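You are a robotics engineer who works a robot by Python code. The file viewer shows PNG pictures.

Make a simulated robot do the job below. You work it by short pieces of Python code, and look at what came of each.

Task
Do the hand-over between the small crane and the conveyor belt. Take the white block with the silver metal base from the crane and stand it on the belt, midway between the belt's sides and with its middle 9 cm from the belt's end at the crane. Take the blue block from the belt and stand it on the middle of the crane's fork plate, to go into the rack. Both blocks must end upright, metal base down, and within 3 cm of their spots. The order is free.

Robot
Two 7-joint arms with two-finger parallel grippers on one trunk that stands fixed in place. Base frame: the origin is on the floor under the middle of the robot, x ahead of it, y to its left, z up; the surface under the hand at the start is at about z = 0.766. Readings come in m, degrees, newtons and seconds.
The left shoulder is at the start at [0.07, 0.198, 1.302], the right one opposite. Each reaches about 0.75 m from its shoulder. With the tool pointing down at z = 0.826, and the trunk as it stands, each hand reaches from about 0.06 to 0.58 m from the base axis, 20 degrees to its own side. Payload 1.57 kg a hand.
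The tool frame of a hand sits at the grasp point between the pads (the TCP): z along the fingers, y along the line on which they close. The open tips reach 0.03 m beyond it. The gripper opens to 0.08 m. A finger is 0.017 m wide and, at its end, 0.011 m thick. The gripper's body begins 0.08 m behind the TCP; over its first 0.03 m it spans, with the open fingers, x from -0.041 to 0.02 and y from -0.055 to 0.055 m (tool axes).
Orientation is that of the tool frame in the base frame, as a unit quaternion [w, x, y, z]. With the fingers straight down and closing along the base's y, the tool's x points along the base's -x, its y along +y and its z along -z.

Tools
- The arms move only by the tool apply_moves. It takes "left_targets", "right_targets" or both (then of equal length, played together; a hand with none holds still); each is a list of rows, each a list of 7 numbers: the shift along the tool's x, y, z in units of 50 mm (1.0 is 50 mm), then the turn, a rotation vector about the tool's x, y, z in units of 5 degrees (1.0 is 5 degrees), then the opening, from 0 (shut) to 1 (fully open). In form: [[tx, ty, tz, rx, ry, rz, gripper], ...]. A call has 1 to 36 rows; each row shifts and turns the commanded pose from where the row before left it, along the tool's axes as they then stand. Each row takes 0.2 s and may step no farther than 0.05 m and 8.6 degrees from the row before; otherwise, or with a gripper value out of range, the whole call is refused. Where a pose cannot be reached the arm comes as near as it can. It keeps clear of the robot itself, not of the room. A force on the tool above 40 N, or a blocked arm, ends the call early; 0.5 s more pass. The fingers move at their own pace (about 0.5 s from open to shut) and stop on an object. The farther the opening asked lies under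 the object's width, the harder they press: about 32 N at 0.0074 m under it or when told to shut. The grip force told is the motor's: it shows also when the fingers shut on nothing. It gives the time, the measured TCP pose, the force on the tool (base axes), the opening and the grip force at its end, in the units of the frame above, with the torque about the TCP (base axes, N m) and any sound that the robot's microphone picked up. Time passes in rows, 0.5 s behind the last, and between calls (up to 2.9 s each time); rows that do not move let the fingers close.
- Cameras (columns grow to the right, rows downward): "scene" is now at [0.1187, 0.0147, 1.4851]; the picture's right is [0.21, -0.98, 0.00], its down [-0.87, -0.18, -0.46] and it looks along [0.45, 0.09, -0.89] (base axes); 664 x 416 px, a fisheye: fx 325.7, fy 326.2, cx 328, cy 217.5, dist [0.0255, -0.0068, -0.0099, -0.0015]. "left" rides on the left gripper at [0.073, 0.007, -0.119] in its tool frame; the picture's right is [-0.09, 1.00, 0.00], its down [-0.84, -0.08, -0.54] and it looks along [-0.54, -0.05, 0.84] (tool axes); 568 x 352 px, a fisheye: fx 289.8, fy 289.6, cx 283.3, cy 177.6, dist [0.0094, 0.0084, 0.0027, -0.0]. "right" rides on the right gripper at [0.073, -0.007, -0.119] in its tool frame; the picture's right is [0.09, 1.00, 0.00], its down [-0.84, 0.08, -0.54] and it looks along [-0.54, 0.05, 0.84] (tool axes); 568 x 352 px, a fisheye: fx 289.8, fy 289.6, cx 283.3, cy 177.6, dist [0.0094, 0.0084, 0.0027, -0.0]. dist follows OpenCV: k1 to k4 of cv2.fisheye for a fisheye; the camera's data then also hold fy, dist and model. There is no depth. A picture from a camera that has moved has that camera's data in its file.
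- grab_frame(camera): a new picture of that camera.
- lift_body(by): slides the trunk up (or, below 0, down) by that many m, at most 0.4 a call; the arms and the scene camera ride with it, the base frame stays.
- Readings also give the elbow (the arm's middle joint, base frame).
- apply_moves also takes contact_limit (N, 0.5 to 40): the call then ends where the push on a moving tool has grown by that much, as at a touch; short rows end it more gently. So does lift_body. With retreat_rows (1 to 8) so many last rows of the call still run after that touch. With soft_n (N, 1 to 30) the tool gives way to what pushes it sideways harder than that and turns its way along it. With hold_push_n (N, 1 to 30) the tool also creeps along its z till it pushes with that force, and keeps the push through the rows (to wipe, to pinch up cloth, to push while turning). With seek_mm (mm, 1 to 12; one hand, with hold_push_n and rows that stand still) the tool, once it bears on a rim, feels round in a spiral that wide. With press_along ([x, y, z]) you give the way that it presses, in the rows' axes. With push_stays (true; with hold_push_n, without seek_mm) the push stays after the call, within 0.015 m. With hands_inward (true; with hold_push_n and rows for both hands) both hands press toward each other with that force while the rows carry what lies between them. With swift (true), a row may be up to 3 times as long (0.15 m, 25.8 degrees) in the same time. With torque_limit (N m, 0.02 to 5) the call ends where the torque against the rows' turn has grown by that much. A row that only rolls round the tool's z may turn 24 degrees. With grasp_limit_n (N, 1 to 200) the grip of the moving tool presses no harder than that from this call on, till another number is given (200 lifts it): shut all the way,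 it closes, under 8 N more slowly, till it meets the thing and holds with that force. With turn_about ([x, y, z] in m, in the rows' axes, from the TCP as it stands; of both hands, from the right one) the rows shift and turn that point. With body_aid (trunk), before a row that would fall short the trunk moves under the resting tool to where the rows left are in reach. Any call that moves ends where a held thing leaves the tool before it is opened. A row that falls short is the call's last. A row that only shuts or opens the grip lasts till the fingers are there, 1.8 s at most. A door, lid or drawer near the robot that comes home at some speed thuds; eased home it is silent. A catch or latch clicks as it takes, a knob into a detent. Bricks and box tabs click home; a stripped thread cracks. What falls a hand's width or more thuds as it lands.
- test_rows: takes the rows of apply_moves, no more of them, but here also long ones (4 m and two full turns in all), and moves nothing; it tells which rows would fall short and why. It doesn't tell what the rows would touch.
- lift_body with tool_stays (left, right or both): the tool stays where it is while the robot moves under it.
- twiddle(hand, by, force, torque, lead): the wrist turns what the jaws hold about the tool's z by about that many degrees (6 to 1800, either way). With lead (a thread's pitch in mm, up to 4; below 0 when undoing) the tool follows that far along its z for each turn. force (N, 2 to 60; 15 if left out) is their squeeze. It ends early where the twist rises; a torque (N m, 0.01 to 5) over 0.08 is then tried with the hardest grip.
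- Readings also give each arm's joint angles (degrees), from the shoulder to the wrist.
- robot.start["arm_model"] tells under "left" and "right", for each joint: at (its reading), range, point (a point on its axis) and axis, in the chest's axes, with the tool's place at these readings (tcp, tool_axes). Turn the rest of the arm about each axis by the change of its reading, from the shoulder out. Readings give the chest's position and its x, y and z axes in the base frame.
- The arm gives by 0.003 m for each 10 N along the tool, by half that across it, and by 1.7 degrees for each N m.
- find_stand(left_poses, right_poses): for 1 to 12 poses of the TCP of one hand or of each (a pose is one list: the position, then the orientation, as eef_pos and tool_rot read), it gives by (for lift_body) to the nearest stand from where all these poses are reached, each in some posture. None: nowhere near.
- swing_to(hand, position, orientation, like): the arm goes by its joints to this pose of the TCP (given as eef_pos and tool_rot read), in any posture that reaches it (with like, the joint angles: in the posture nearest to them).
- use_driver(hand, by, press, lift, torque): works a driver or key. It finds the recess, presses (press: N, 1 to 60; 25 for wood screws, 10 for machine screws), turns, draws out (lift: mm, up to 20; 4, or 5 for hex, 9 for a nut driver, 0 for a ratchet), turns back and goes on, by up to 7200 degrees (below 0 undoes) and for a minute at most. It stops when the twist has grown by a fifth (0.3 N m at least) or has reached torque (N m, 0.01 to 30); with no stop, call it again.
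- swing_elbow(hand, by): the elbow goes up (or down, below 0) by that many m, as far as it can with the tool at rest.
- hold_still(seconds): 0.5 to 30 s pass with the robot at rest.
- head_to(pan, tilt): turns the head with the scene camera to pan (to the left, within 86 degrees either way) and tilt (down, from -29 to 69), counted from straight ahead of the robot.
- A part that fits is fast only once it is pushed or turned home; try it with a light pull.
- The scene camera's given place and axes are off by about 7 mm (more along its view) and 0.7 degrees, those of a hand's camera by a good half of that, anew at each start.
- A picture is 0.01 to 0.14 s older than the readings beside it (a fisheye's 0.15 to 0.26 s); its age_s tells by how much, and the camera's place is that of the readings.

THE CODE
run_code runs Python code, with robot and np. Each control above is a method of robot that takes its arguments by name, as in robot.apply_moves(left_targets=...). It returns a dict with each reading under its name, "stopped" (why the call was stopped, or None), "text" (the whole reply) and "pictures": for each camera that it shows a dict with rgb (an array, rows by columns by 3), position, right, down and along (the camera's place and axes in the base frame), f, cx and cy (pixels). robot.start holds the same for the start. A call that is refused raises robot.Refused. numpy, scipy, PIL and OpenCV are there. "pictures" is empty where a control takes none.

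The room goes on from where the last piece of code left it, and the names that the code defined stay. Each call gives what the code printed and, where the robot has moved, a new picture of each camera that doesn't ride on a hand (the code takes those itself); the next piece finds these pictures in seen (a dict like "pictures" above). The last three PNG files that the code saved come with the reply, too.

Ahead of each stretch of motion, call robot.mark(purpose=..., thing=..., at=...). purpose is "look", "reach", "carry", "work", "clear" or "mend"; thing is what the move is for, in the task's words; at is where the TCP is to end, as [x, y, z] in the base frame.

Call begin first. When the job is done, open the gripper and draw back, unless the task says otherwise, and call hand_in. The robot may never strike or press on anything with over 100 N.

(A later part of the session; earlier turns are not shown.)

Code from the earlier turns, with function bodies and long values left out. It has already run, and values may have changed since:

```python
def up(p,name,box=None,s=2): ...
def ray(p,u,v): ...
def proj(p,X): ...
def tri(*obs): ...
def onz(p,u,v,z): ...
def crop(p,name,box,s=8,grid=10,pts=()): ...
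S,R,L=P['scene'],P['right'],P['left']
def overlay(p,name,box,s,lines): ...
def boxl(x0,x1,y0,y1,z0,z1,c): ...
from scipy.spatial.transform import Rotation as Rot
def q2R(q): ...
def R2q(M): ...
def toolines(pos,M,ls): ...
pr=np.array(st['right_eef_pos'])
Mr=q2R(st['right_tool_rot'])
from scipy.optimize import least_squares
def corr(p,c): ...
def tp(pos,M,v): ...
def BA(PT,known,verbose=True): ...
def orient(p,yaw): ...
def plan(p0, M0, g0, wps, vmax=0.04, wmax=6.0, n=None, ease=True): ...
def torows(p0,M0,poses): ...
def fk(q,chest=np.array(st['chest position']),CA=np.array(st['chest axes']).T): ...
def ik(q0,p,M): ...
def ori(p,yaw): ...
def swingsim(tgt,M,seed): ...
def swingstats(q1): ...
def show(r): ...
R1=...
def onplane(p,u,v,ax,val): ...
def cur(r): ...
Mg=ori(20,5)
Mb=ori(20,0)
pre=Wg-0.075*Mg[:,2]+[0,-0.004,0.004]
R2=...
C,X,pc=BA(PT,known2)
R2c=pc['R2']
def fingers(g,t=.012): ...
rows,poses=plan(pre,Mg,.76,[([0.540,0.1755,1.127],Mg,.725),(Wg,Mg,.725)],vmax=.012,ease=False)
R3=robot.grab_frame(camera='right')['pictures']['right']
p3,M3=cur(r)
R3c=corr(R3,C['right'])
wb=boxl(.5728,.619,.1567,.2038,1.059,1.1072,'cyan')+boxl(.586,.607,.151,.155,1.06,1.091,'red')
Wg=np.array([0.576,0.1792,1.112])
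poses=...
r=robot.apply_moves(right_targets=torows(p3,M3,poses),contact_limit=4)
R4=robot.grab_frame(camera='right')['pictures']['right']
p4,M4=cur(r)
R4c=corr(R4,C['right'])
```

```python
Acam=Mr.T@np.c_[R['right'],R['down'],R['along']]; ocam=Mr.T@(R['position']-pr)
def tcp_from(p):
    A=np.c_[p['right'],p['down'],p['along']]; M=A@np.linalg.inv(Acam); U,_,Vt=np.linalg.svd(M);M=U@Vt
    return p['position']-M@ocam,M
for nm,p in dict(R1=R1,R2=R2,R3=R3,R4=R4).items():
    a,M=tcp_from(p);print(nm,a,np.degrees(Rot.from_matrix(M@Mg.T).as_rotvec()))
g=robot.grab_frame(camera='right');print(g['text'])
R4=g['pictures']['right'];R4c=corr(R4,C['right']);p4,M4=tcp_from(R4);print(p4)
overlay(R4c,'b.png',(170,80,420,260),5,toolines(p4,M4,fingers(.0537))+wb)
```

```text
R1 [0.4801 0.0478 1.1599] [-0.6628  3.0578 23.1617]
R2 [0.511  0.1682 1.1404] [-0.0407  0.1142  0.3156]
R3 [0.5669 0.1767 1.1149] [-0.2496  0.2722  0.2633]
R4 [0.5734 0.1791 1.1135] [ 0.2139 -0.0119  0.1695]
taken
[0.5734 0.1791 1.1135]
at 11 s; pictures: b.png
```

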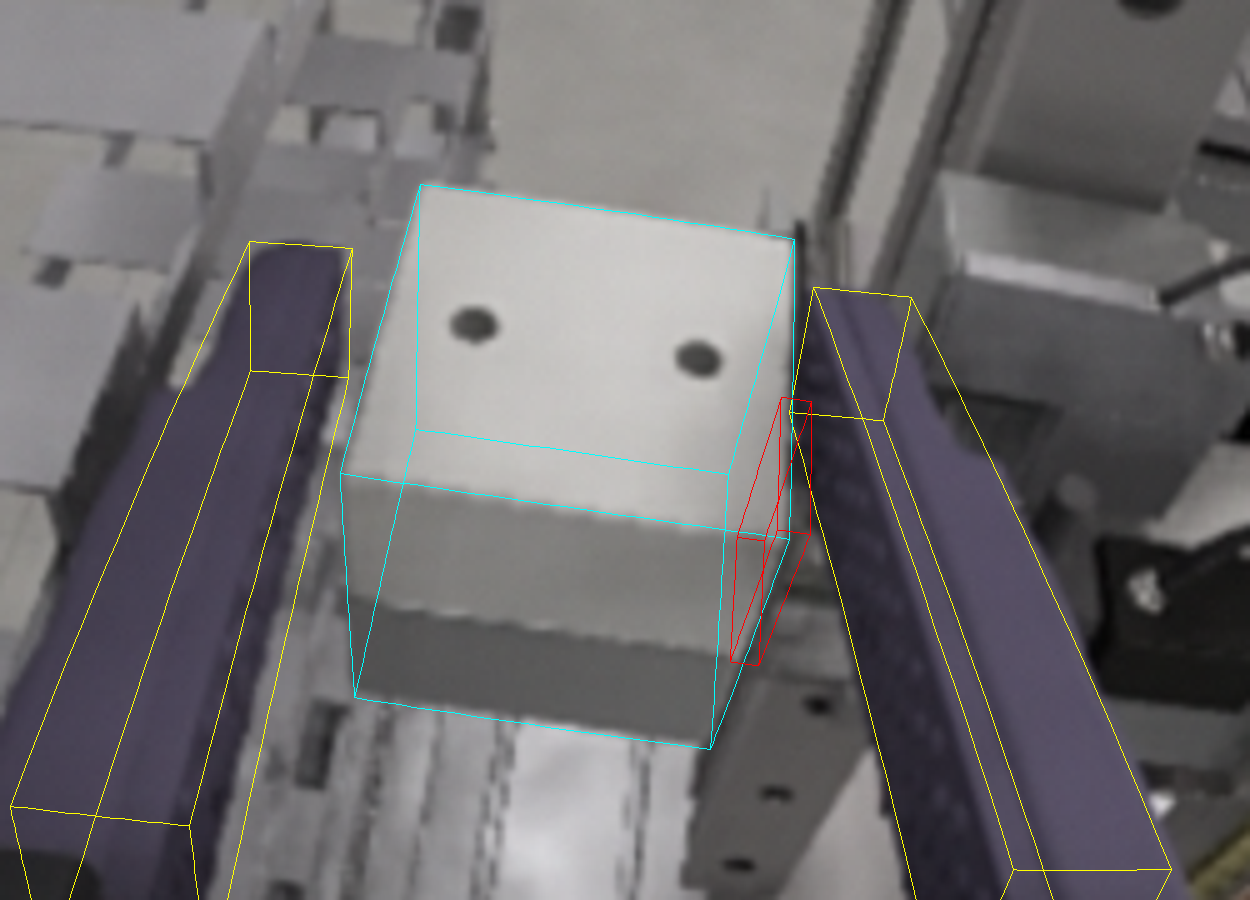

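```python
p4=np.array([.574,.179,1.114]);M4=Mg
g1=p4+[.0015,0,-.0015]
rows=torows(p4,M4,[(g1,M4,.668),(g1,M4,0),(g1,M4,0)])
r=robot.apply_moves(right_targets=rows);show(r)
gW,_=cur(r)
if 0.04<r['right_grip_width']<0.05:
    robot.mark(purpose='carry',thing='white block',at=[0.416,-0.112,0.905])
    l1=g1+[-.002,0,.012]
    r=robot.apply_moves(right_targets=torows(g1,M4,[(g1+[0,0,.003],M4,0),(g1+[-.0005,0,.008],M4,0),(l1,M4,0)]));show(r)
R5=robot.grab_frame(camera='right')['pictures']['right'];up(R5,'a.png')
p5,M5=tcp_from(R5);R5c=corr(R5,C['right']);print(p5)
overlay(R5c,'b.png',(170,80,420,260),5,toolines(p5,M5,fingers(r['right_grip_width']))+wb)
```

```text
{'stopped': None, 'clock': 12.2, 'right_eef_pos': [0.5757, 0.1801, 1.113], 'right_tool_rot': [-0.024, 0.819, 0.036, 0.572], 'right_ft_force': [-0.8, -0.3, 1.5], 'right_mean force': [0.49, 0.35, 1.46], 'right_torque': [-0.01, 0.07, 0.01], 'right_grip_width': 0.0477, 'right_grasp_force': 32.1, 'right_joint angles': [71.5, -12.6, -104.2, 65.2, 3.6, -72.4, -78.6], 'right_elbow': [0.2945, -0.1178, 1.2185], "right joints allow a turn about the tool's z of": [120.0, -120.0], 'chest position': [0.0022, 0.0018, 1.3016]}
{'stopped': None, 'clock': 13.3, 'right_eef_pos': [0.5744, 0.1807, 1.1262], 'right_tool_rot': [-0.023, 0.819, 0.036, 0.573], 'right_ft_force': [-1.3, -0.7, 0.3], 'right_torque': [0.01, 0.02, 0.05], 'right_grip_width': 0.0489, 'right_grasp_force': 0.7, 'right_joint angles': [72.5, -12.2, -103.0, 67.1, 4.2, -73.9, -79.9], 'right_elbow': [0.2947, -0.119, 1.2233], "right joints allow a turn about the tool's z of": [120.0, -120.0], 'chest position': [0.003, 0.0028, 1.302]}
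[0.5735 0.18   1.1256]
at 13 s; pictures: scene, a.png, b.png
```

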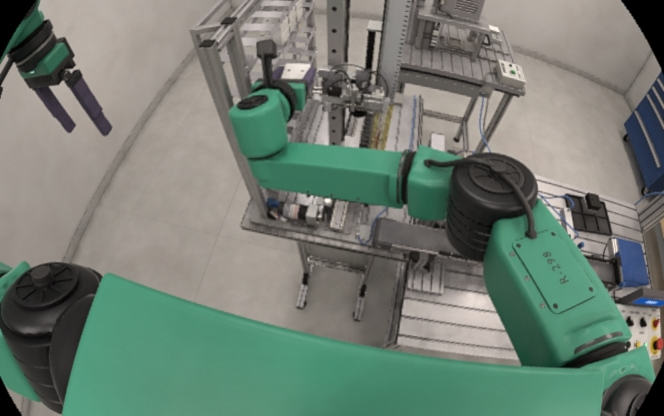

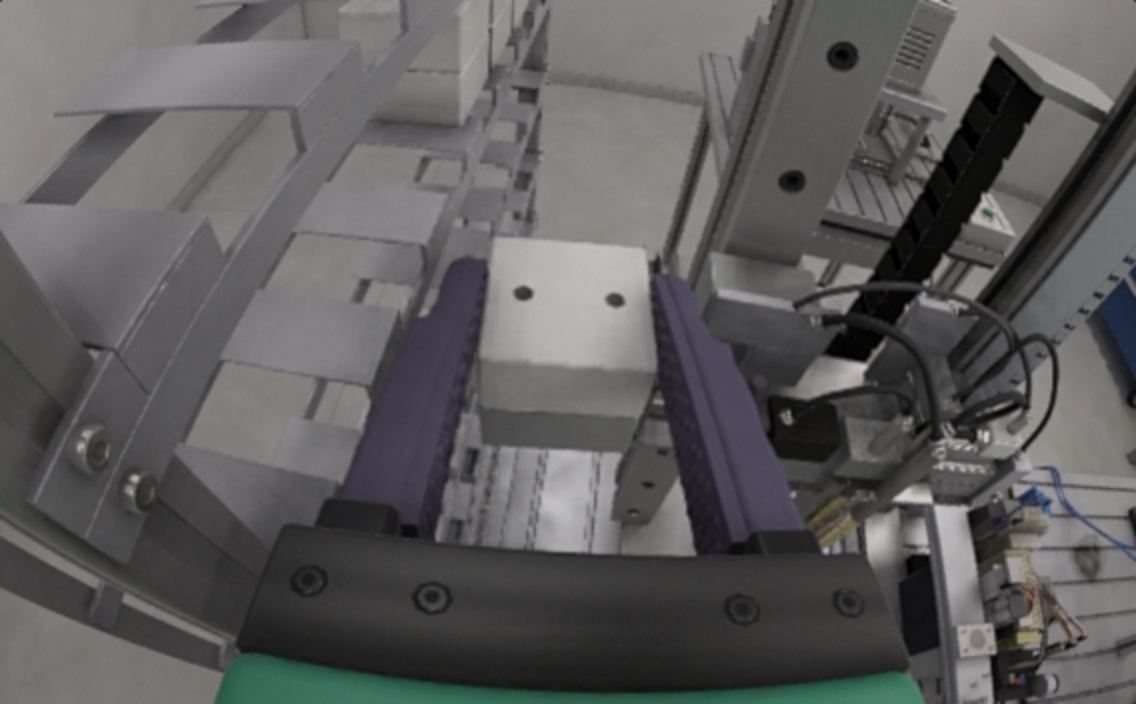

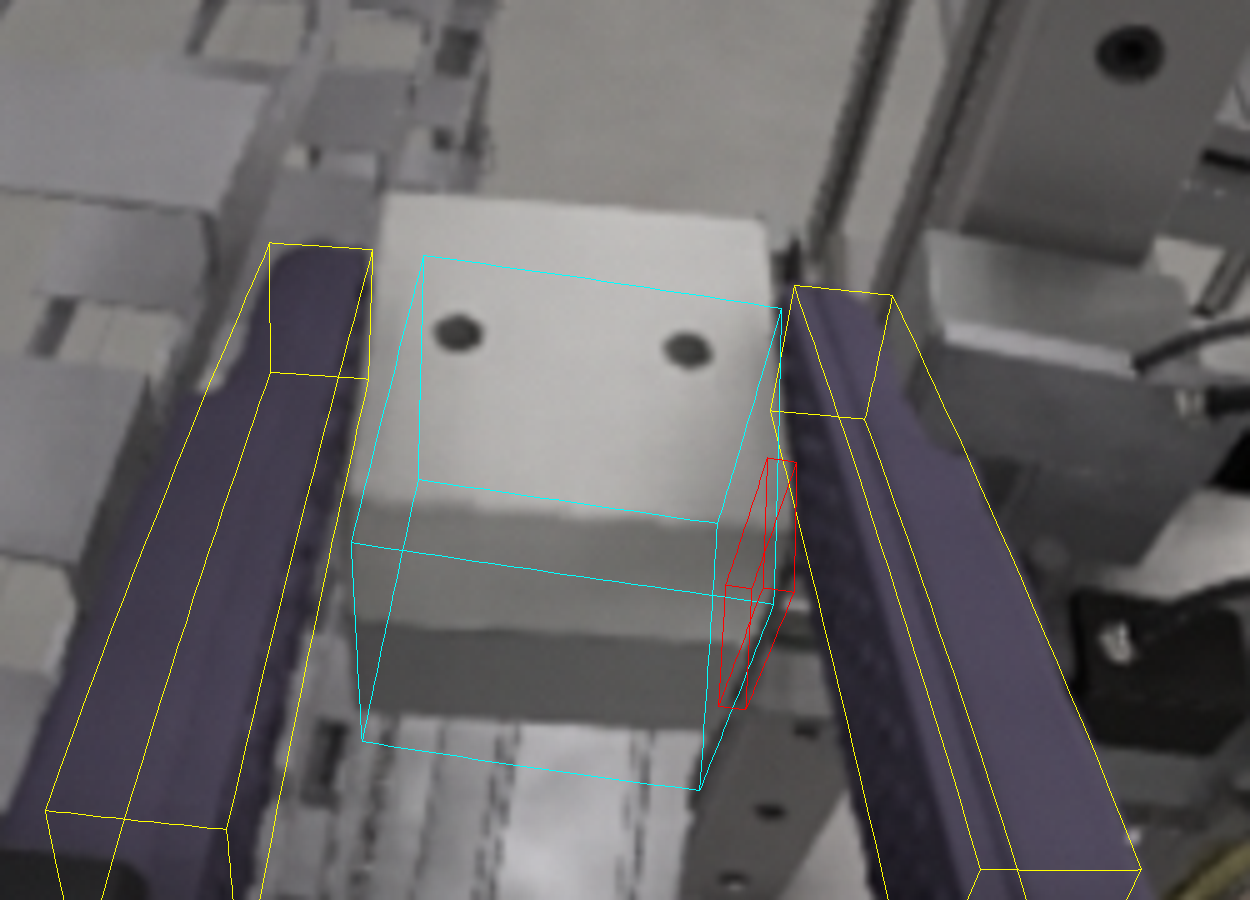

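```python
print(r['text'])
r=robot.hold_still(seconds=0.5);print(r['text'])
R6=robot.grab_frame(camera='right')['pictures']['right']
crop(R6,'a.png',(200,100,380,240),7);crop(R5,'b.png',(200,100,380,240),7)
```

```text
clock: 13.3
left_eef_pos: [0.3221, 0.4237, 1.2466]
left_tool_rot: [-0.001, 0.0, 1.0, -0.001]
left_ft_force: [-0.2, -0.6, -1.0]
left_torque: [-0.03, 0.03, -0.01]
left_grip_width: 0.0801
left_grasp_force: 0.1
left_joint angles: [49.9, 106.7, -24.2, 117.8, 112.9, -107.9, 21.0]
left_elbow: [0.0414, 0.4419, 1.3591]
right_eef_pos: [0.5744, 0.1807, 1.1262]
right_tool_rot: [-0.023, 0.819, 0.036, 0.573]
right_ft_force: [-1.3, -0.7, 0.3]
right_torque: [0.01, 0.02, 0.05]
right_grip_width: 0.0489
right_grasp_force: 0.7
right_joint angles: [72.5, -12.2, -103.0, 67.1, 4.2, -73.9, -79.9]
right_elbow: [0.2947, -0.119, 1.2233]
right joints allow a turn about the tool's z of: [120.0, -120.0]
trunk travel left (down, up): [-0.875, 0.065]
chest position: [0.003, 0.0028, 1.302]
chest axes: [[1.0, 0.0, -0.0024], [0.0, 1.0, -0.002], [0.0024, 0.002, 1.0]]
head pan, tilt: [11.9, 62.6]
clock: 14.7
left_eef_pos: [0.3221, 0.4237, 1.2465]
left_tool_rot: [-0.001, 0.0, 1.0, -0.001]
left_ft_force: [0.0, -0.6, -0.8]
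left_mean force: [0.22, 0.41, -0.37]
left_torque: [0.01, -0.02, 0.0]
left_grip_width: 0.0801
left_grasp_force: 0.1
left_joint angles: [49.9, 106.7, -24.2, 117.7, 112.9, -107.9, 21.0]
left_elbow: [0.0414, 0.4419, 1.3591]
right_eef_pos: [0.5736, 0.1815, 1.1255]
right_tool_rot: [-0.024, 0.818, 0.036, 0.573]
right_ft_force: [1.7, 0.3, 0.0]
right_mean force: [0.69, -0.3, 0.43]
right_torque: [0.04, -0.02, -0.01]
right_grip_width: 0.0471
right_grasp_force: 31.8
right_joint angles: [72.4, -12.1, -103.1, 67.2, 4.0, -73.8, -79.7]
right_elbow: [0.2982, -0.1174, 1.2251]
trunk travel left (down, up): [-0.875, 0.065]
chest position: [0.0028, 0.0028, 1.302]
chest axes: [[1.0, 0.0, -0.0023], [0.0, 1.0, -0.002], [0.0023, 0.002, 1.0]]
head pan, tilt: [11.9, 62.6]
at 15 s; pictures: scene, a.png, b.png
```

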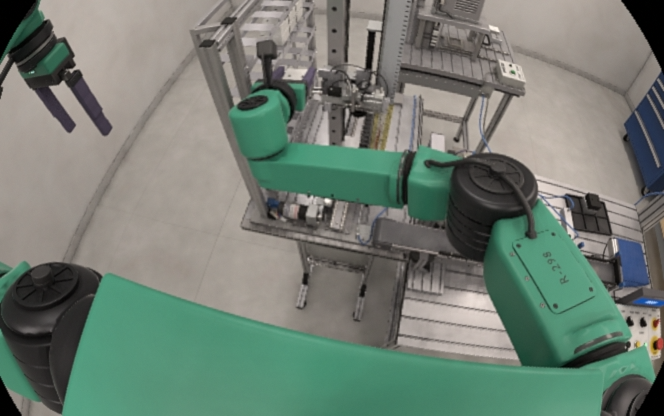

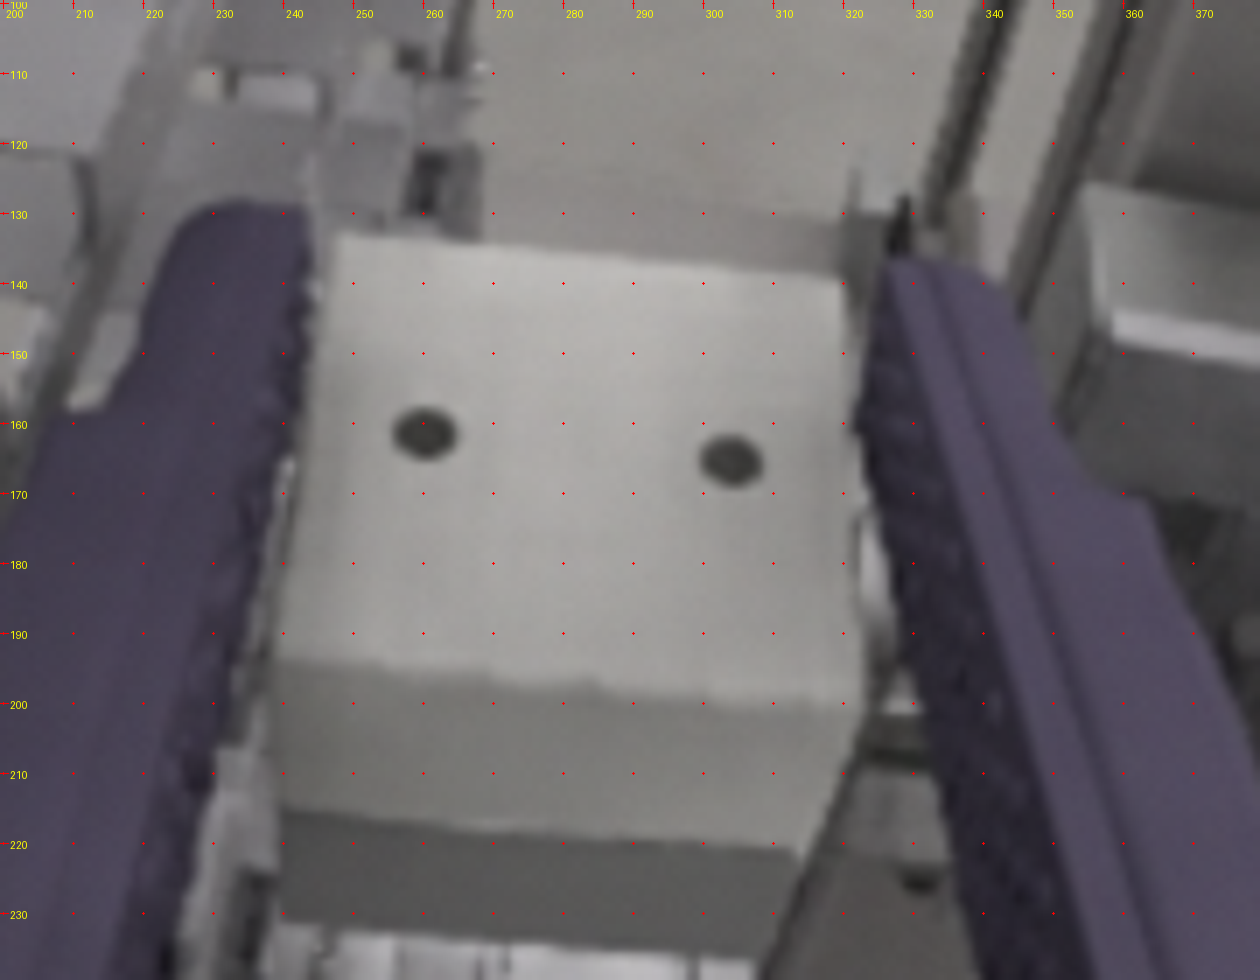

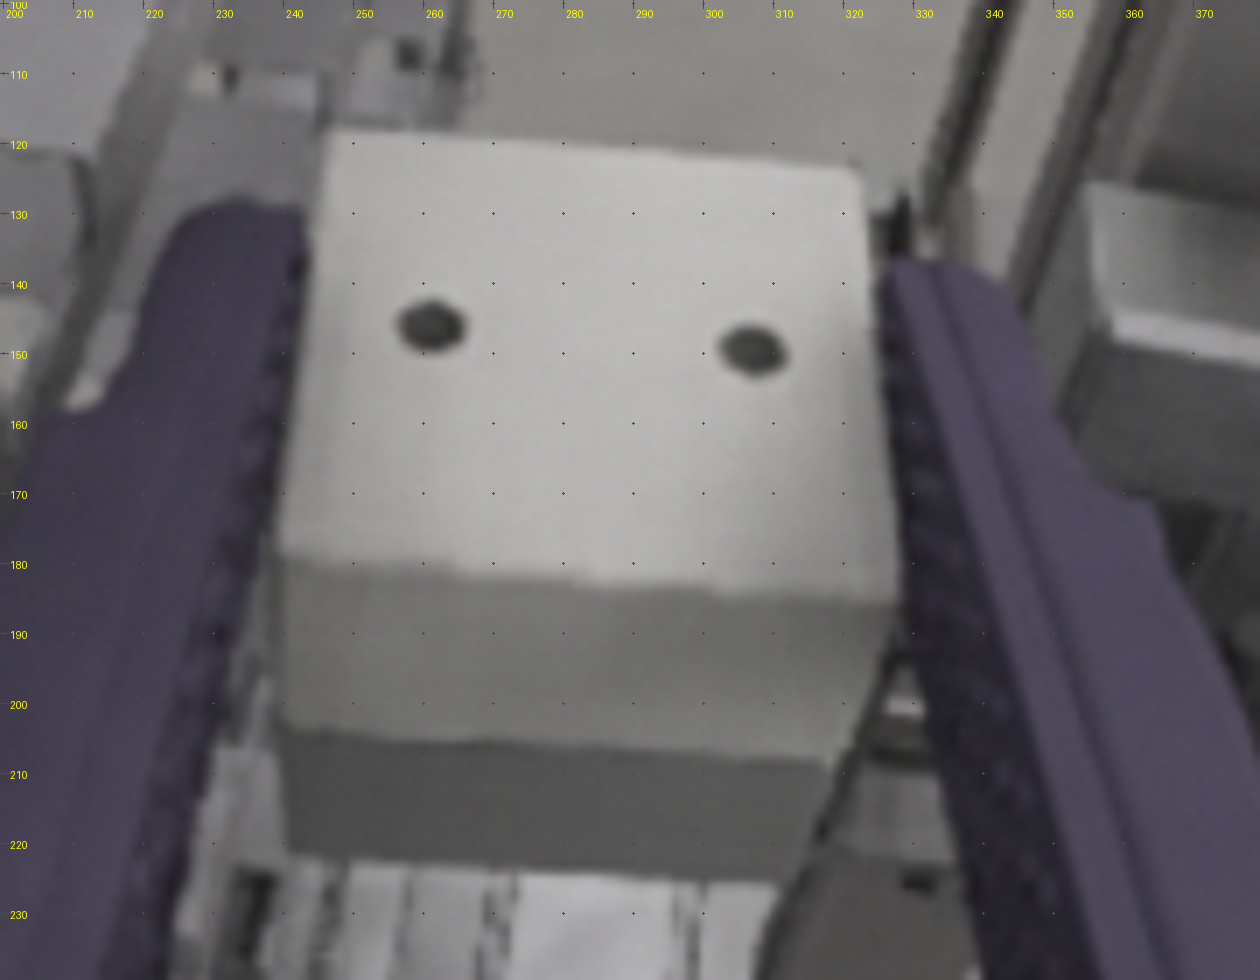

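```python
def blockfit(p,obs,x0,a=.0232,h=.0131,H=.048,verbose=True):
    mod=dict(h1=[0,h,0],h2=[0,-h,0],nl=[-a,a,0],nr=[-a,-a,0],fl=[a,a,0],fr=[a,-a,0],bl=[-a,a,-H],br=[-a,-a,-H],ml=[-a,a,-H/2],mr=[-a,-a,-H/2])
    def f(v):
        M=Rot.from_rotvec(v[3:]).as_matrix()
        return np.concatenate([(proj(p,v[:3]+M@np.array(mod[k]))-uv)*(2 if k[0]=='h' else 1) for k,uv in obs.items()])
    o=least_squares(f,np.r_[x0,0,0,0]); 
    if verbose: print('top centre',o.x[:3],'rot',np.degrees(o.x[3:]),'rms',np.sqrt(np.mean(o.fun**2)).round(2))
    return o.x
R6c=corr(R6,C['right']);p6,M6=tcp_from(R6);print(p6)
x0=[.596,.18,1.107]
blockfit(R2c,dict(h1=(262,109),h2=(294.8,113.8),nl=(242.5,127.8),nr=(305.8,137.8),fr=(310,98.3),fl=(254.3,90.3),bl=(243,167.5),br=(298,175.5)),x0)
blockfit(R5c,dict(h1=(261.3,146.2),h2=(307.2,149.6),nl=(238.5,179),nr=(328,185.5),fl=(246.3,117.5),fr=(322.7,123),bl=(241,221.5),br=(311,225.7)),x0)
blockfit(R6c,dict(h1=(260.3,161.5),h2=(304,165.3),nl=(238.3,193.5),nr=(323.3,200.3),fl=(247.3,132.5),fr=(319.8,139),bl=(239.5,231.3),br=(307.7,237)),x0)
print(tp(p6,M6,[-.0085,0,.03]))
```

```text
[0.5743 0.1787 1.1251]
top centre [0.5954 0.1803 1.1081] rot [-0.0054 -1.5092 -0.2698] rms 0.42
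top centre [0.5951 0.1827 1.1203] rot [ 0.3634 -1.5326  5.6911] rms 0.42
top centre [0.5942 0.1814 1.1082] rot [ 0.9314 -0.6527  4.9107] rms 0.37
[0.5995 0.181  1.1068]
at 15 s; pictures: none, as the robot has not moved
```

```python
pc0=np.array([.574,.1803,1.1256]);g2=np.array([.5755,.1803,1.1122])
robot.mark(purpose='mend',thing='white block',at=g2.tolist())
poses=[(pc0,Mg,.68),(pc0+(g2-pc0)*.15,Mg,.68),(pc0+(g2-pc0)*.55,Mg,.68),(g2,Mg,.68)]
r=robot.apply_moves(right_targets=torows(pc0,Mg,poses),contact_limit=5);show(r)
if r['stopped'] is None:
    r=robot.apply_moves(right_targets=[[0,0,0,0,0,0,0]]*2);show(r)
R7=robot.grab_frame(camera='right')['pictures']['right'];print(tcp_from(R7)[0])
crop(R7,'a.png',(200,100,380,240),7)
```

```text
{'stopped': None, 'clock': 16.3, 'right_eef_pos': [0.5754, 0.1799, 1.1117], 'right_tool_rot': [-0.025, 0.819, 0.037, 0.573], 'right_ft_force': [0.7, -0.3, 1.2], 'right_torque': [-0.05, -0.03, 0.01], 'right_grip_width': 0.0544, 'right_grasp_force': 0.1, 'right_joint angles': [71.2, -12.8, -104.3, 64.8, 3.2, -72.4, -78.4], 'right_elbow': [0.2931, -0.1159, 1.2187], "right joints allow a turn about the tool's z of": [120.0, -120.0], 'chest position': [0.0025, 0.0028, 1.302]}
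{'stopped': None, 'clock': 17.1, 'right_eef_pos': [0.5751, 0.1799, 1.1117], 'right_tool_rot': [-0.025, 0.819, 0.038, 0.573], 'right_ft_force': [-0.4, -1.5, 1.3], 'right_mean force': [-0.05, -0.5, 0.74], 'right_torque': [0.04, -0.01, -0.02], 'right_grip_width': 0.0474, 'right_grasp_force': 31.9, 'right_joint angles': [71.2, -12.8, -104.3, 64.8, 3.3, -72.4, -78.6], 'right_elbow': [0.2931, -0.1159, 1.2187], "right joints allow a turn about the tool's z of": [120.0, -120.0], 'chest position': [0.0026, 0.0025, 1.3012]}
[0.5748 0.1786 1.111 ]
at 17 s; pictures: scene, a.png
```

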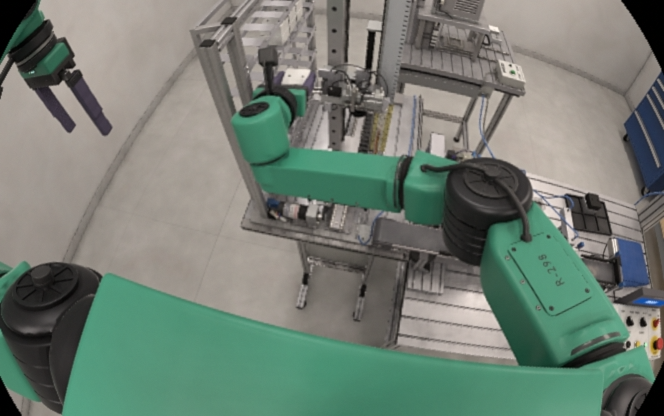

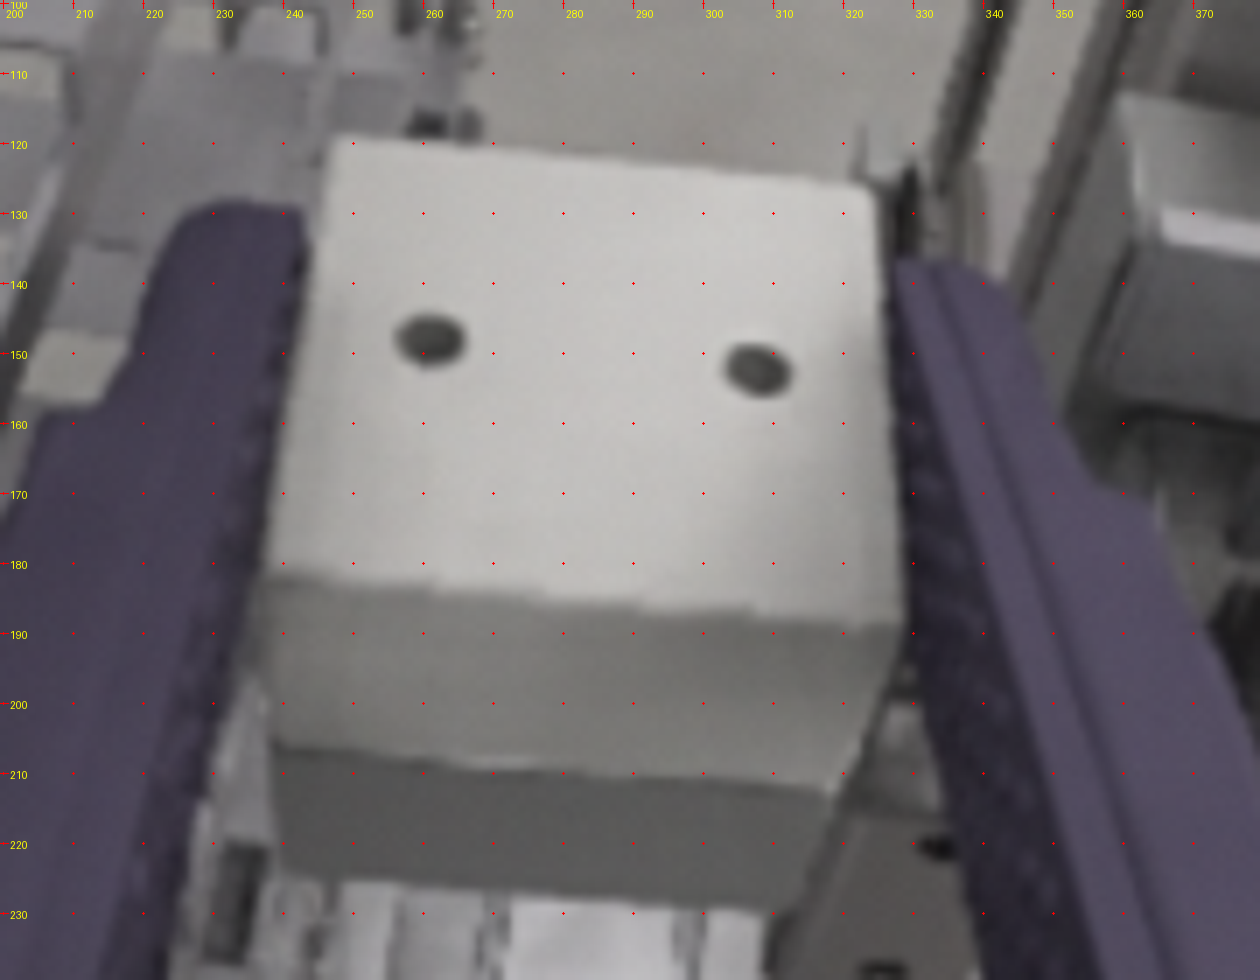

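```python
robot.mark(purpose='carry',thing='white block',at=[0.416,-0.112,0.905])
g2=np.array([.5752,.1798,1.1117]);l2=g2+[-.002,0,.012]
r=robot.apply_moves(right_targets=torows(g2,Mg,[(g2+[0,0,.003],Mg,0),(g2+[-.0005,0,.008],Mg,0),(l2,Mg,0),(l2,Mg,0),(l2,Mg,0)]));show(r)
R8=robot.grab_frame(camera='right')['pictures']['right'];print(tcp_from(R8)[0])
crop(R8,'a.png',(200,100,380,240),7)
```

```text
{'stopped': None, 'clock': 18.2, 'right_eef_pos': [0.5737, 0.1811, 1.1233], 'right_tool_rot': [-0.023, 0.82, 0.037, 0.571], 'right_ft_force': [-0.4, -0.3, -1.5], 'right_mean force': [0.03, -0.04, -2.26], 'right_torque': [0.01, 0.02, -0.01], 'right_grip_width': 0.0474, 'right_grasp_force': 32.5, 'right_joint angles': [72.2, -12.1, -103.0, 67.2, 4.0, -74.0, -79.9], 'right_elbow': [0.2959, -0.1191, 1.224], "right joints allow a turn about the tool's z of": [120.0, -120.0], 'chest position': [0.003, 0.0035, 1.3011]}
[0.5721 0.1789 1.1217]
at 18 s; pictures: scene, a.png
```

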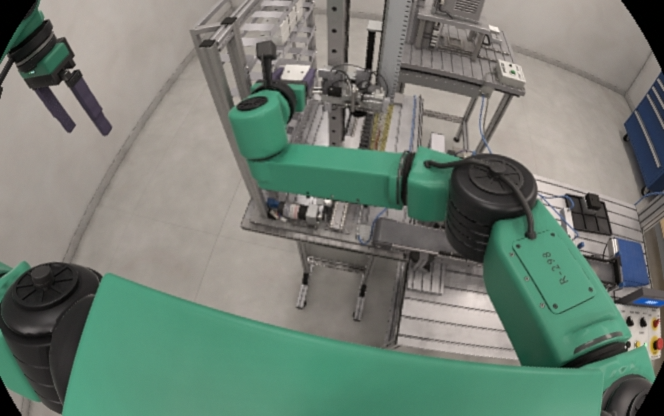

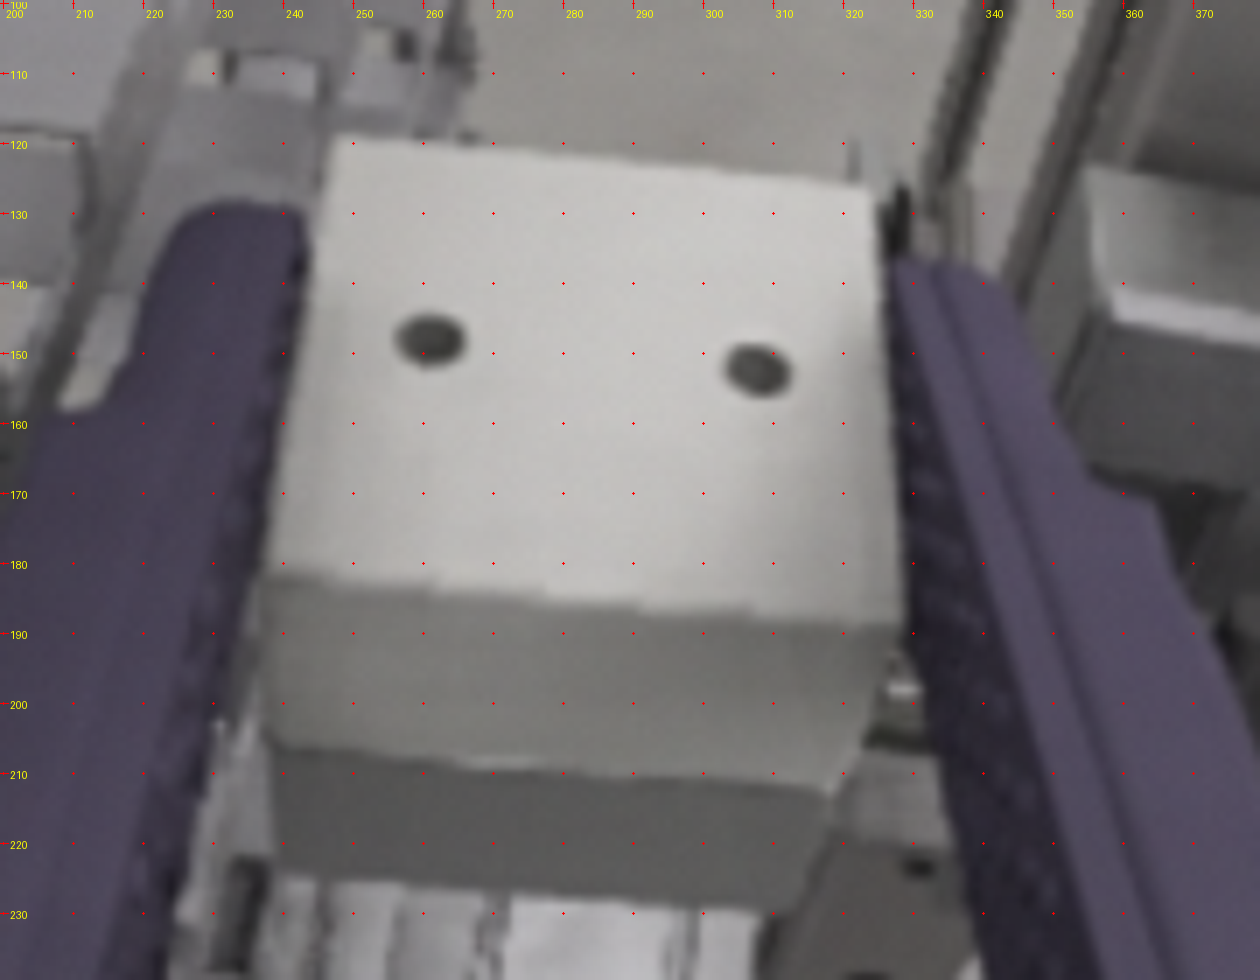

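```python
l2=np.array([.573,.1802,1.123])
hov=np.array([.417,-.112,.925])
rows,poses=plan(l2,Mg,0,[([.505,.172,1.138],Mg,0),([.455,.09,1.11],ori(20,4),0),([.422,-.08,.985],Mb,0),(hov,Mb,0)],vmax=.032)
t=robot.test_rows(right_targets=rows)['text'];print(len(rows),t,np.linalg.norm(np.array(rows)[:,:3],axis=1).max())
if 'every row' in t:
    r=robot.apply_moves(right_targets=rows);show(r)
    R9=robot.grab_frame(camera='right')['pictures']['right'];up(R9,'a.png');print(tcp_from(R9)[0])
```

```text
18 every row is in reach 0.6813957482434944
{'stopped': None, 'clock': 22.3, 'right_eef_pos': [0.4168, -0.1127, 0.9259], 'right_tool_rot': [0.001, 0.819, 0.002, 0.574], 'right_ft_force': [0.4, 0.5, -2.2], 'right_torque': [-0.01, 0.03, 0.02], 'right_grip_width': 0.0474, 'right_grasp_force': 31.9, 'right_joint angles': [49.4, 42.6, -124.6, 104.0, -41.2, -81.7, -49.6], 'right_elbow': [0.2116, -0.3516, 1.1589], "right joints allow a turn about the tool's z of": [240.0, -130.0], 'chest position': [0.0027, 0.0003, 1.3011]}
[ 0.4162 -0.1127  0.9235]
at 22 s; pictures: scene, a.png
```

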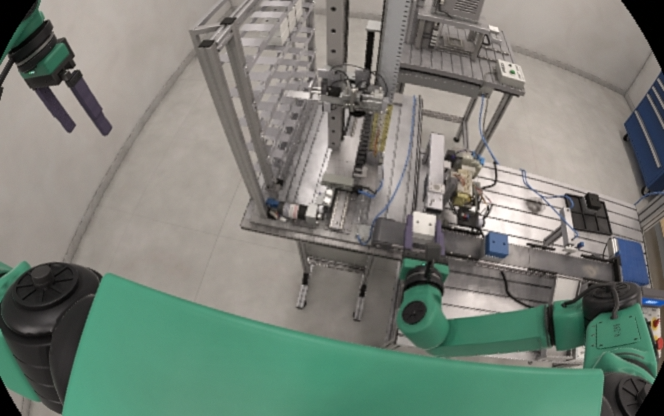

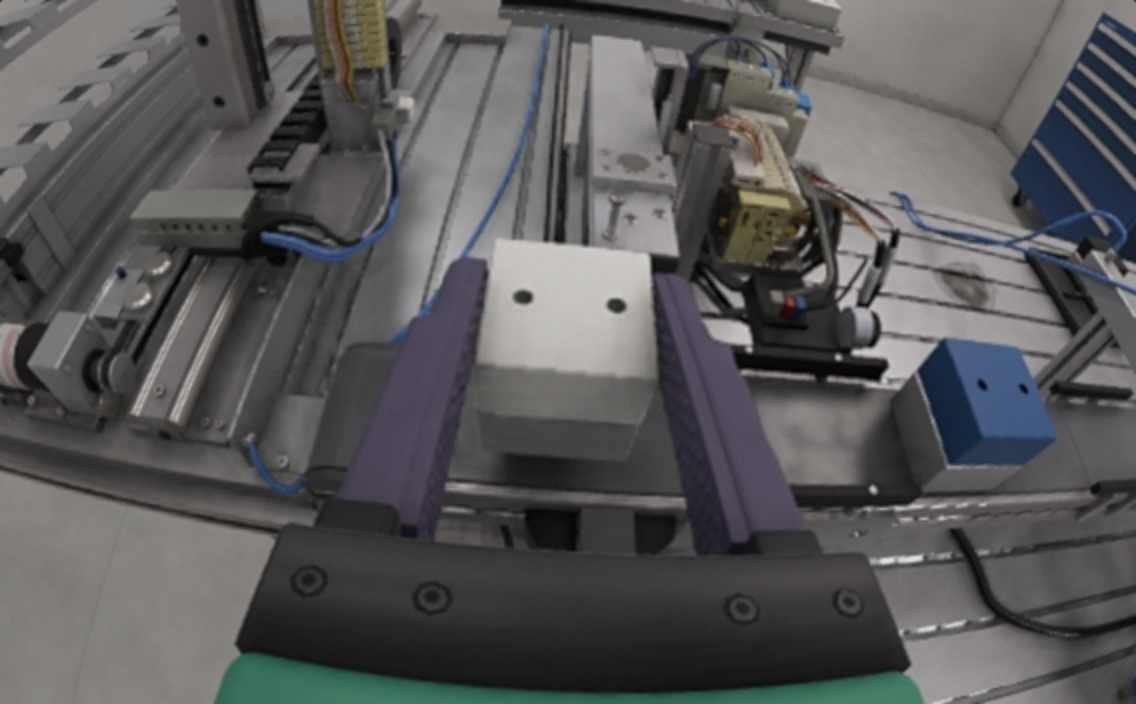

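```python
S9=seen['scene'];R9c=corr(R9,C['right']);S9c=corr(S9,C['scene'])
ls=[((.408,.0,.851),(.408,-.4,.851),'red'),((.465,.0,.851),(.465,-.4,.851),'red'),((.40,-.022,.84),(.47,-.022,.84),'lime'),((.40,-.037,.851),(.47,-.037,.851),'yellow'),((.40,-.112,.851),(.47,-.112,.851),'cyan')]
overlay(R9c,'a.png',(130,140,400,280),5,ls)
crop(R9,'b.png',(420,150,560,270),9)
crop(S9,'c.png',(270,70,340,120),14,5)
```

```text
at 22 s; pictures: a.png, b.png, c.png
```

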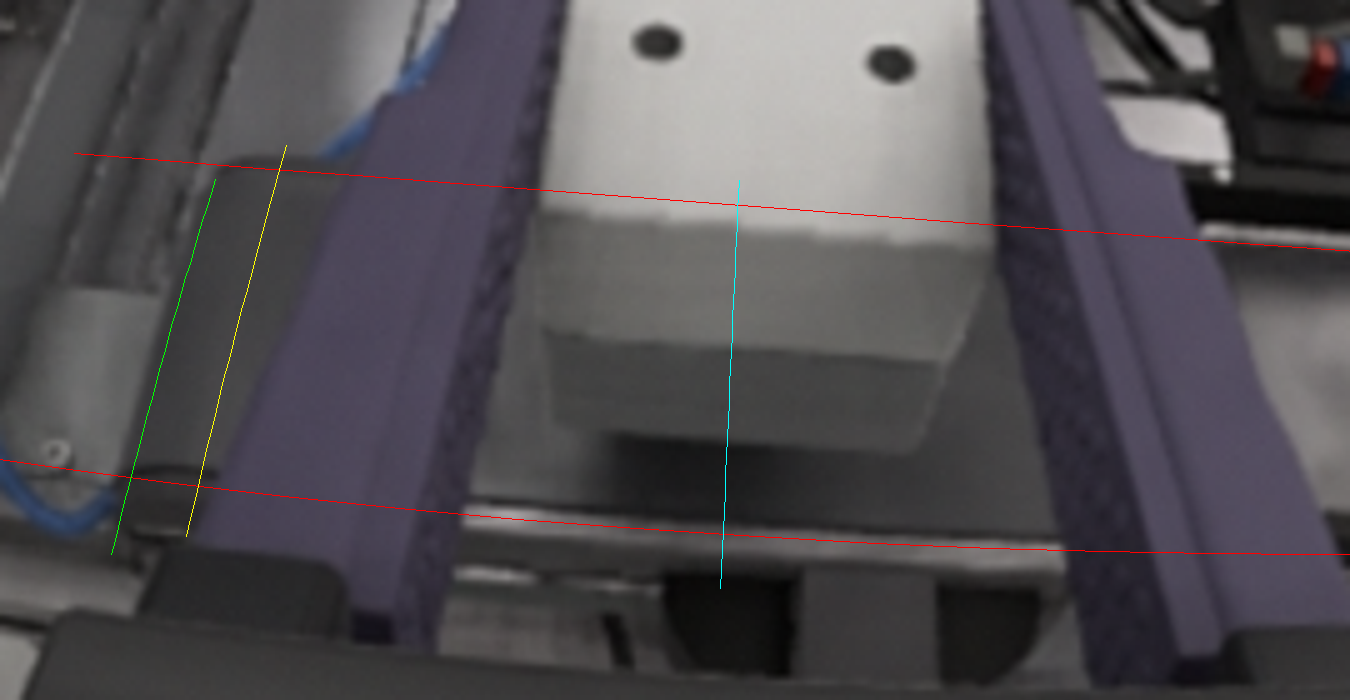

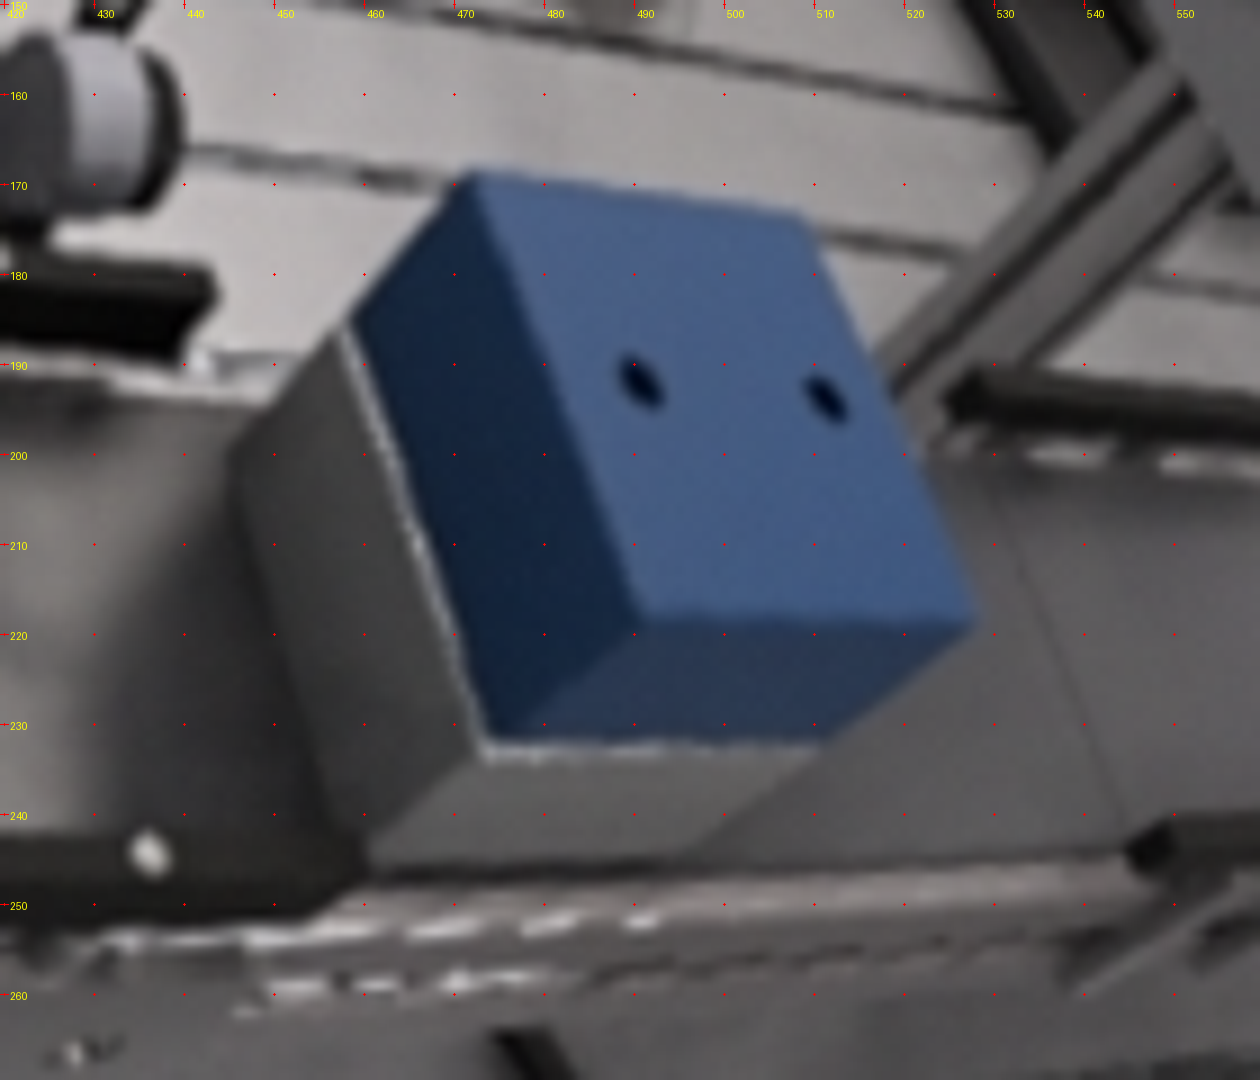

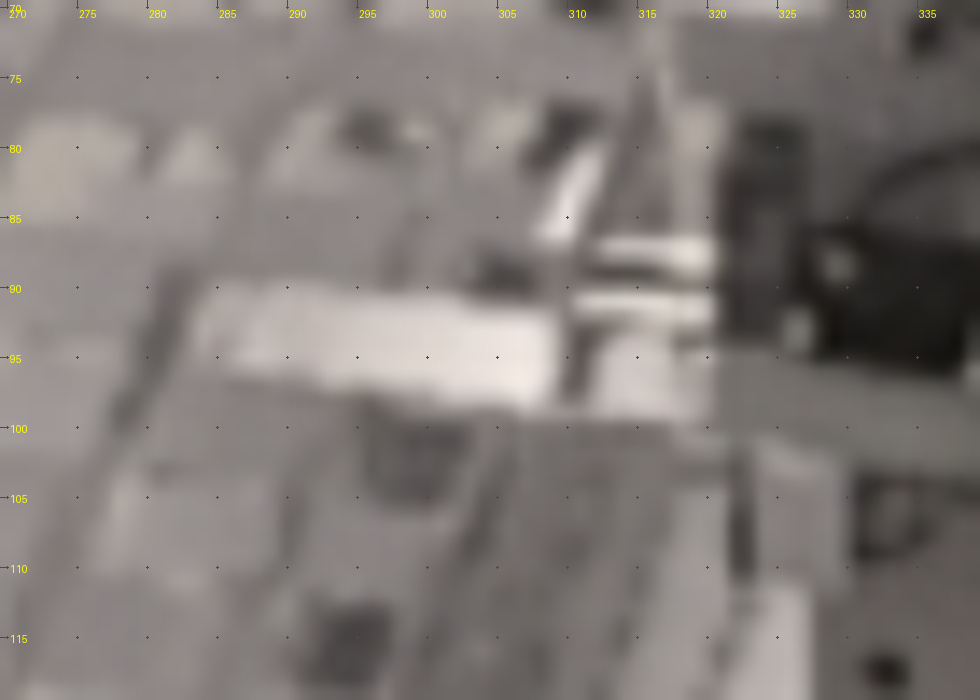

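```python
blockfit(R9c,dict(h1=(261,148),h2=(307.8,152.3),nl=(237,181.5),nr=(328.5,189),fl=(247.3,118.5),fr=(324.3,126),bl=(240,224.3),br=(313,230)),[.436,-.112,.92])
vb=blockfit(R9c,dict(h1=(490.8,192),h2=(511.3,193.7),nl=(491,217.7),nr=(528.5,218.5),fl=(472,168),fr=(508.5,173),bl=(459.5,245.5),br=(494.5,244.5)),[.436,-.29,.9])
print(tri((R9c,490.8,192),(pc['R'],235.4,76.1),(pc['S'],493.3,241.3)),tri((R9c,511.3,193.7),(pc['R'],220,75.3),(pc['S'],503.7,243.2)))
for uv in [(283,90),(284.5,96.3),(308.5,92),(308,98.7)]: print(onz(S9c,*uv,1.0595))
h0=np.array([.4168,-.1125,.925]);dn=np.array([.4172,-.1115,.897])
robot.mark(purpose='carry',thing='white block',at=[.417,-.1115,.903])
rows=torows(h0,Mb,[(h0+(dn-h0)*t,Mb,0) for t in (.18,.36,.54,.68,.78,.86,.93,1)])
r=robot.apply_moves(right_targets=rows,contact_limit=3.5);show(r)
R10=robot.grab_frame(camera='right')['pictures']['right'];up(R10,'a.png');print(tcp_from(R10)[0])
```

```text
top centre [ 0.4348 -0.1119  0.9199] rot [-0.4059 -1.0133 -0.7532] rms 0.41
top centre [ 0.4377 -0.2924  0.8933] rot [-0.4526  0.3855 -0.1133] rms 0.55
(array([ 0.4371, -0.2791,  0.8945]), [array([ 0.9, -0.2]), array([-0.4,  0.4]), array([-0.6,  0.2])]) (array([ 0.437 , -0.3048,  0.8948]), [array([ 0.9, -0.3]), array([-0.4,  0.5]), array([-0.7,  0.4])])
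[0.602  0.2143 1.0595]
[0.5834 0.2052 1.0595]
[0.6047 0.161  1.0595]
[0.5845 0.1567 1.0595]
{'stopped': "stopped in row 8 (right hand): the force on the tool changed by as much as was asked; the commanded pose now lies on the row's line, as far along as the tool got", 'clock': 24.5, 'right_eef_pos': [0.4172, -0.1114, 0.9007], 'right_tool_rot': [0.001, 0.819, 0.002, 0.573], 'right_ft_force': [-0.2, 0.8, -1.6], 'right_torque': [-0.04, 0.08, 0.01], 'right_grip_width': 0.0474, 'right_grasp_force': 32.4, 'right_joint angles': [47.0, 39.6, -124.5, 97.7, -41.7, -80.5, -46.6], 'right_elbow': [0.2084, -0.3414, 1.1504], "right joints allow a turn about the tool's z of": [230.0, -130.0], 'chest position': [0.0025, 0.0006, 1.3011]}
[ 0.4169 -0.1118  0.8999]
at 24 s; pictures: scene, a.png
```

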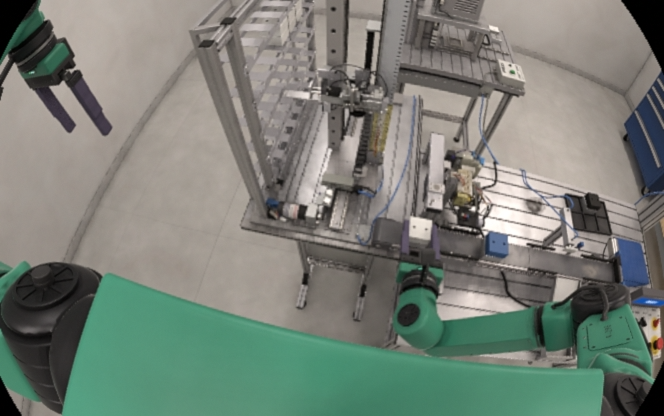

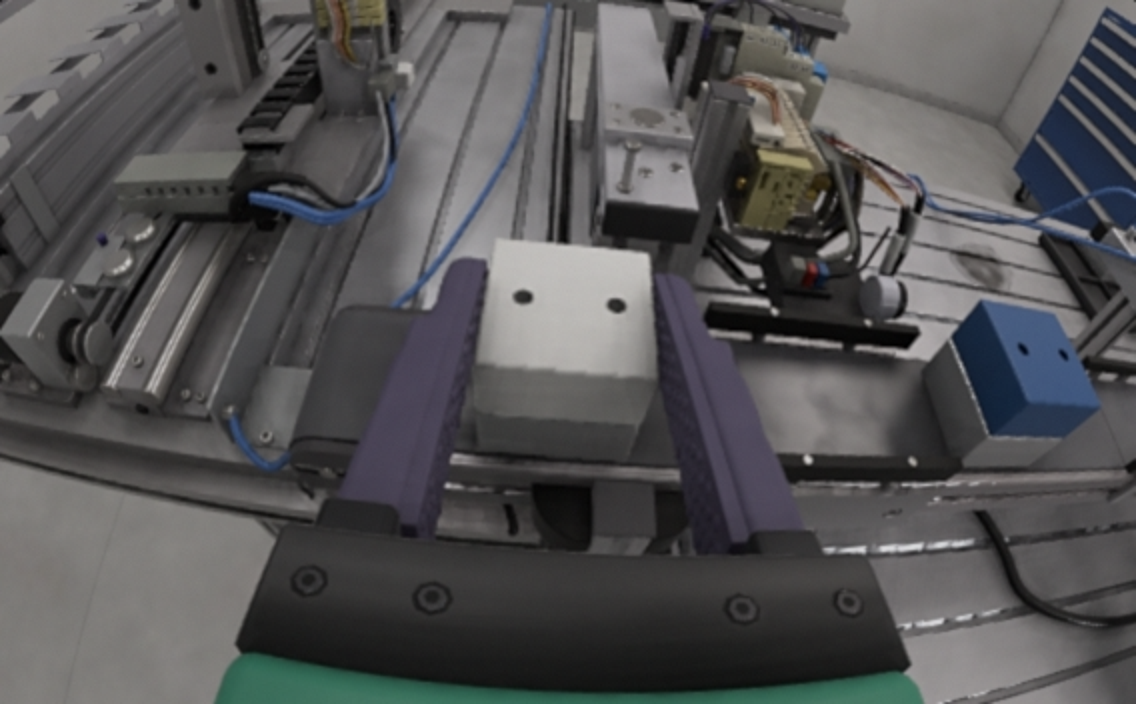

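```python
R10c=corr(R10,C['right'])
crop(R10,'a.png',(210,190,350,260),9);crop(R10,'b.png',(440,135,568,255),9)
crop(R9,'c.png',(210,195,350,265),9)
print(r['text'])
```

```text
clock: 24.5
left_eef_pos: [0.3219, 0.4235, 1.2465]
left_tool_rot: [-0.001, 0.0, 1.0, -0.001]
left_ft_force: [0.3, 0.6, 0.0]
left_torque: [-0.01, 0.01, 0.02]
left_grip_width: 0.0801
left_grasp_force: 0.1
left_joint angles: [49.7, 106.6, -24.3, 117.5, 112.7, -107.8, 20.8]
left_elbow: [0.0404, 0.4424, 1.3629]
right_eef_pos: [0.4172, -0.1114, 0.9007]
right_tool_rot: [0.001, 0.819, 0.002, 0.573]
right_ft_force: [-0.2, 0.8, -1.6]
right_torque: [-0.04, 0.08, 0.01]
right_grip_width: 0.0474
right_grasp_force: 32.4
right_joint angles: [47.0, 39.6, -124.5, 97.7, -41.7, -80.5, -46.6]
right_elbow: [0.2084, -0.3414, 1.1504]
right joints allow a turn about the tool's z of: [230.0, -130.0]
trunk travel left (down, up): [-0.876, 0.064]
chest position: [0.0025, 0.0006, 1.3011]
chest axes: [[1.0, 0.0, -0.0016], [0.0, 1.0, -0.001], [0.0016, 0.001, 1.0]]
head pan, tilt: [11.9, 62.6]
stopped in row 8 (right hand): the force on the tool changed by as much as was asked; the commanded pose now lies on the row's line, as far along as the tool got
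at 24 s; pictures: a.png, b.png, c.png
```

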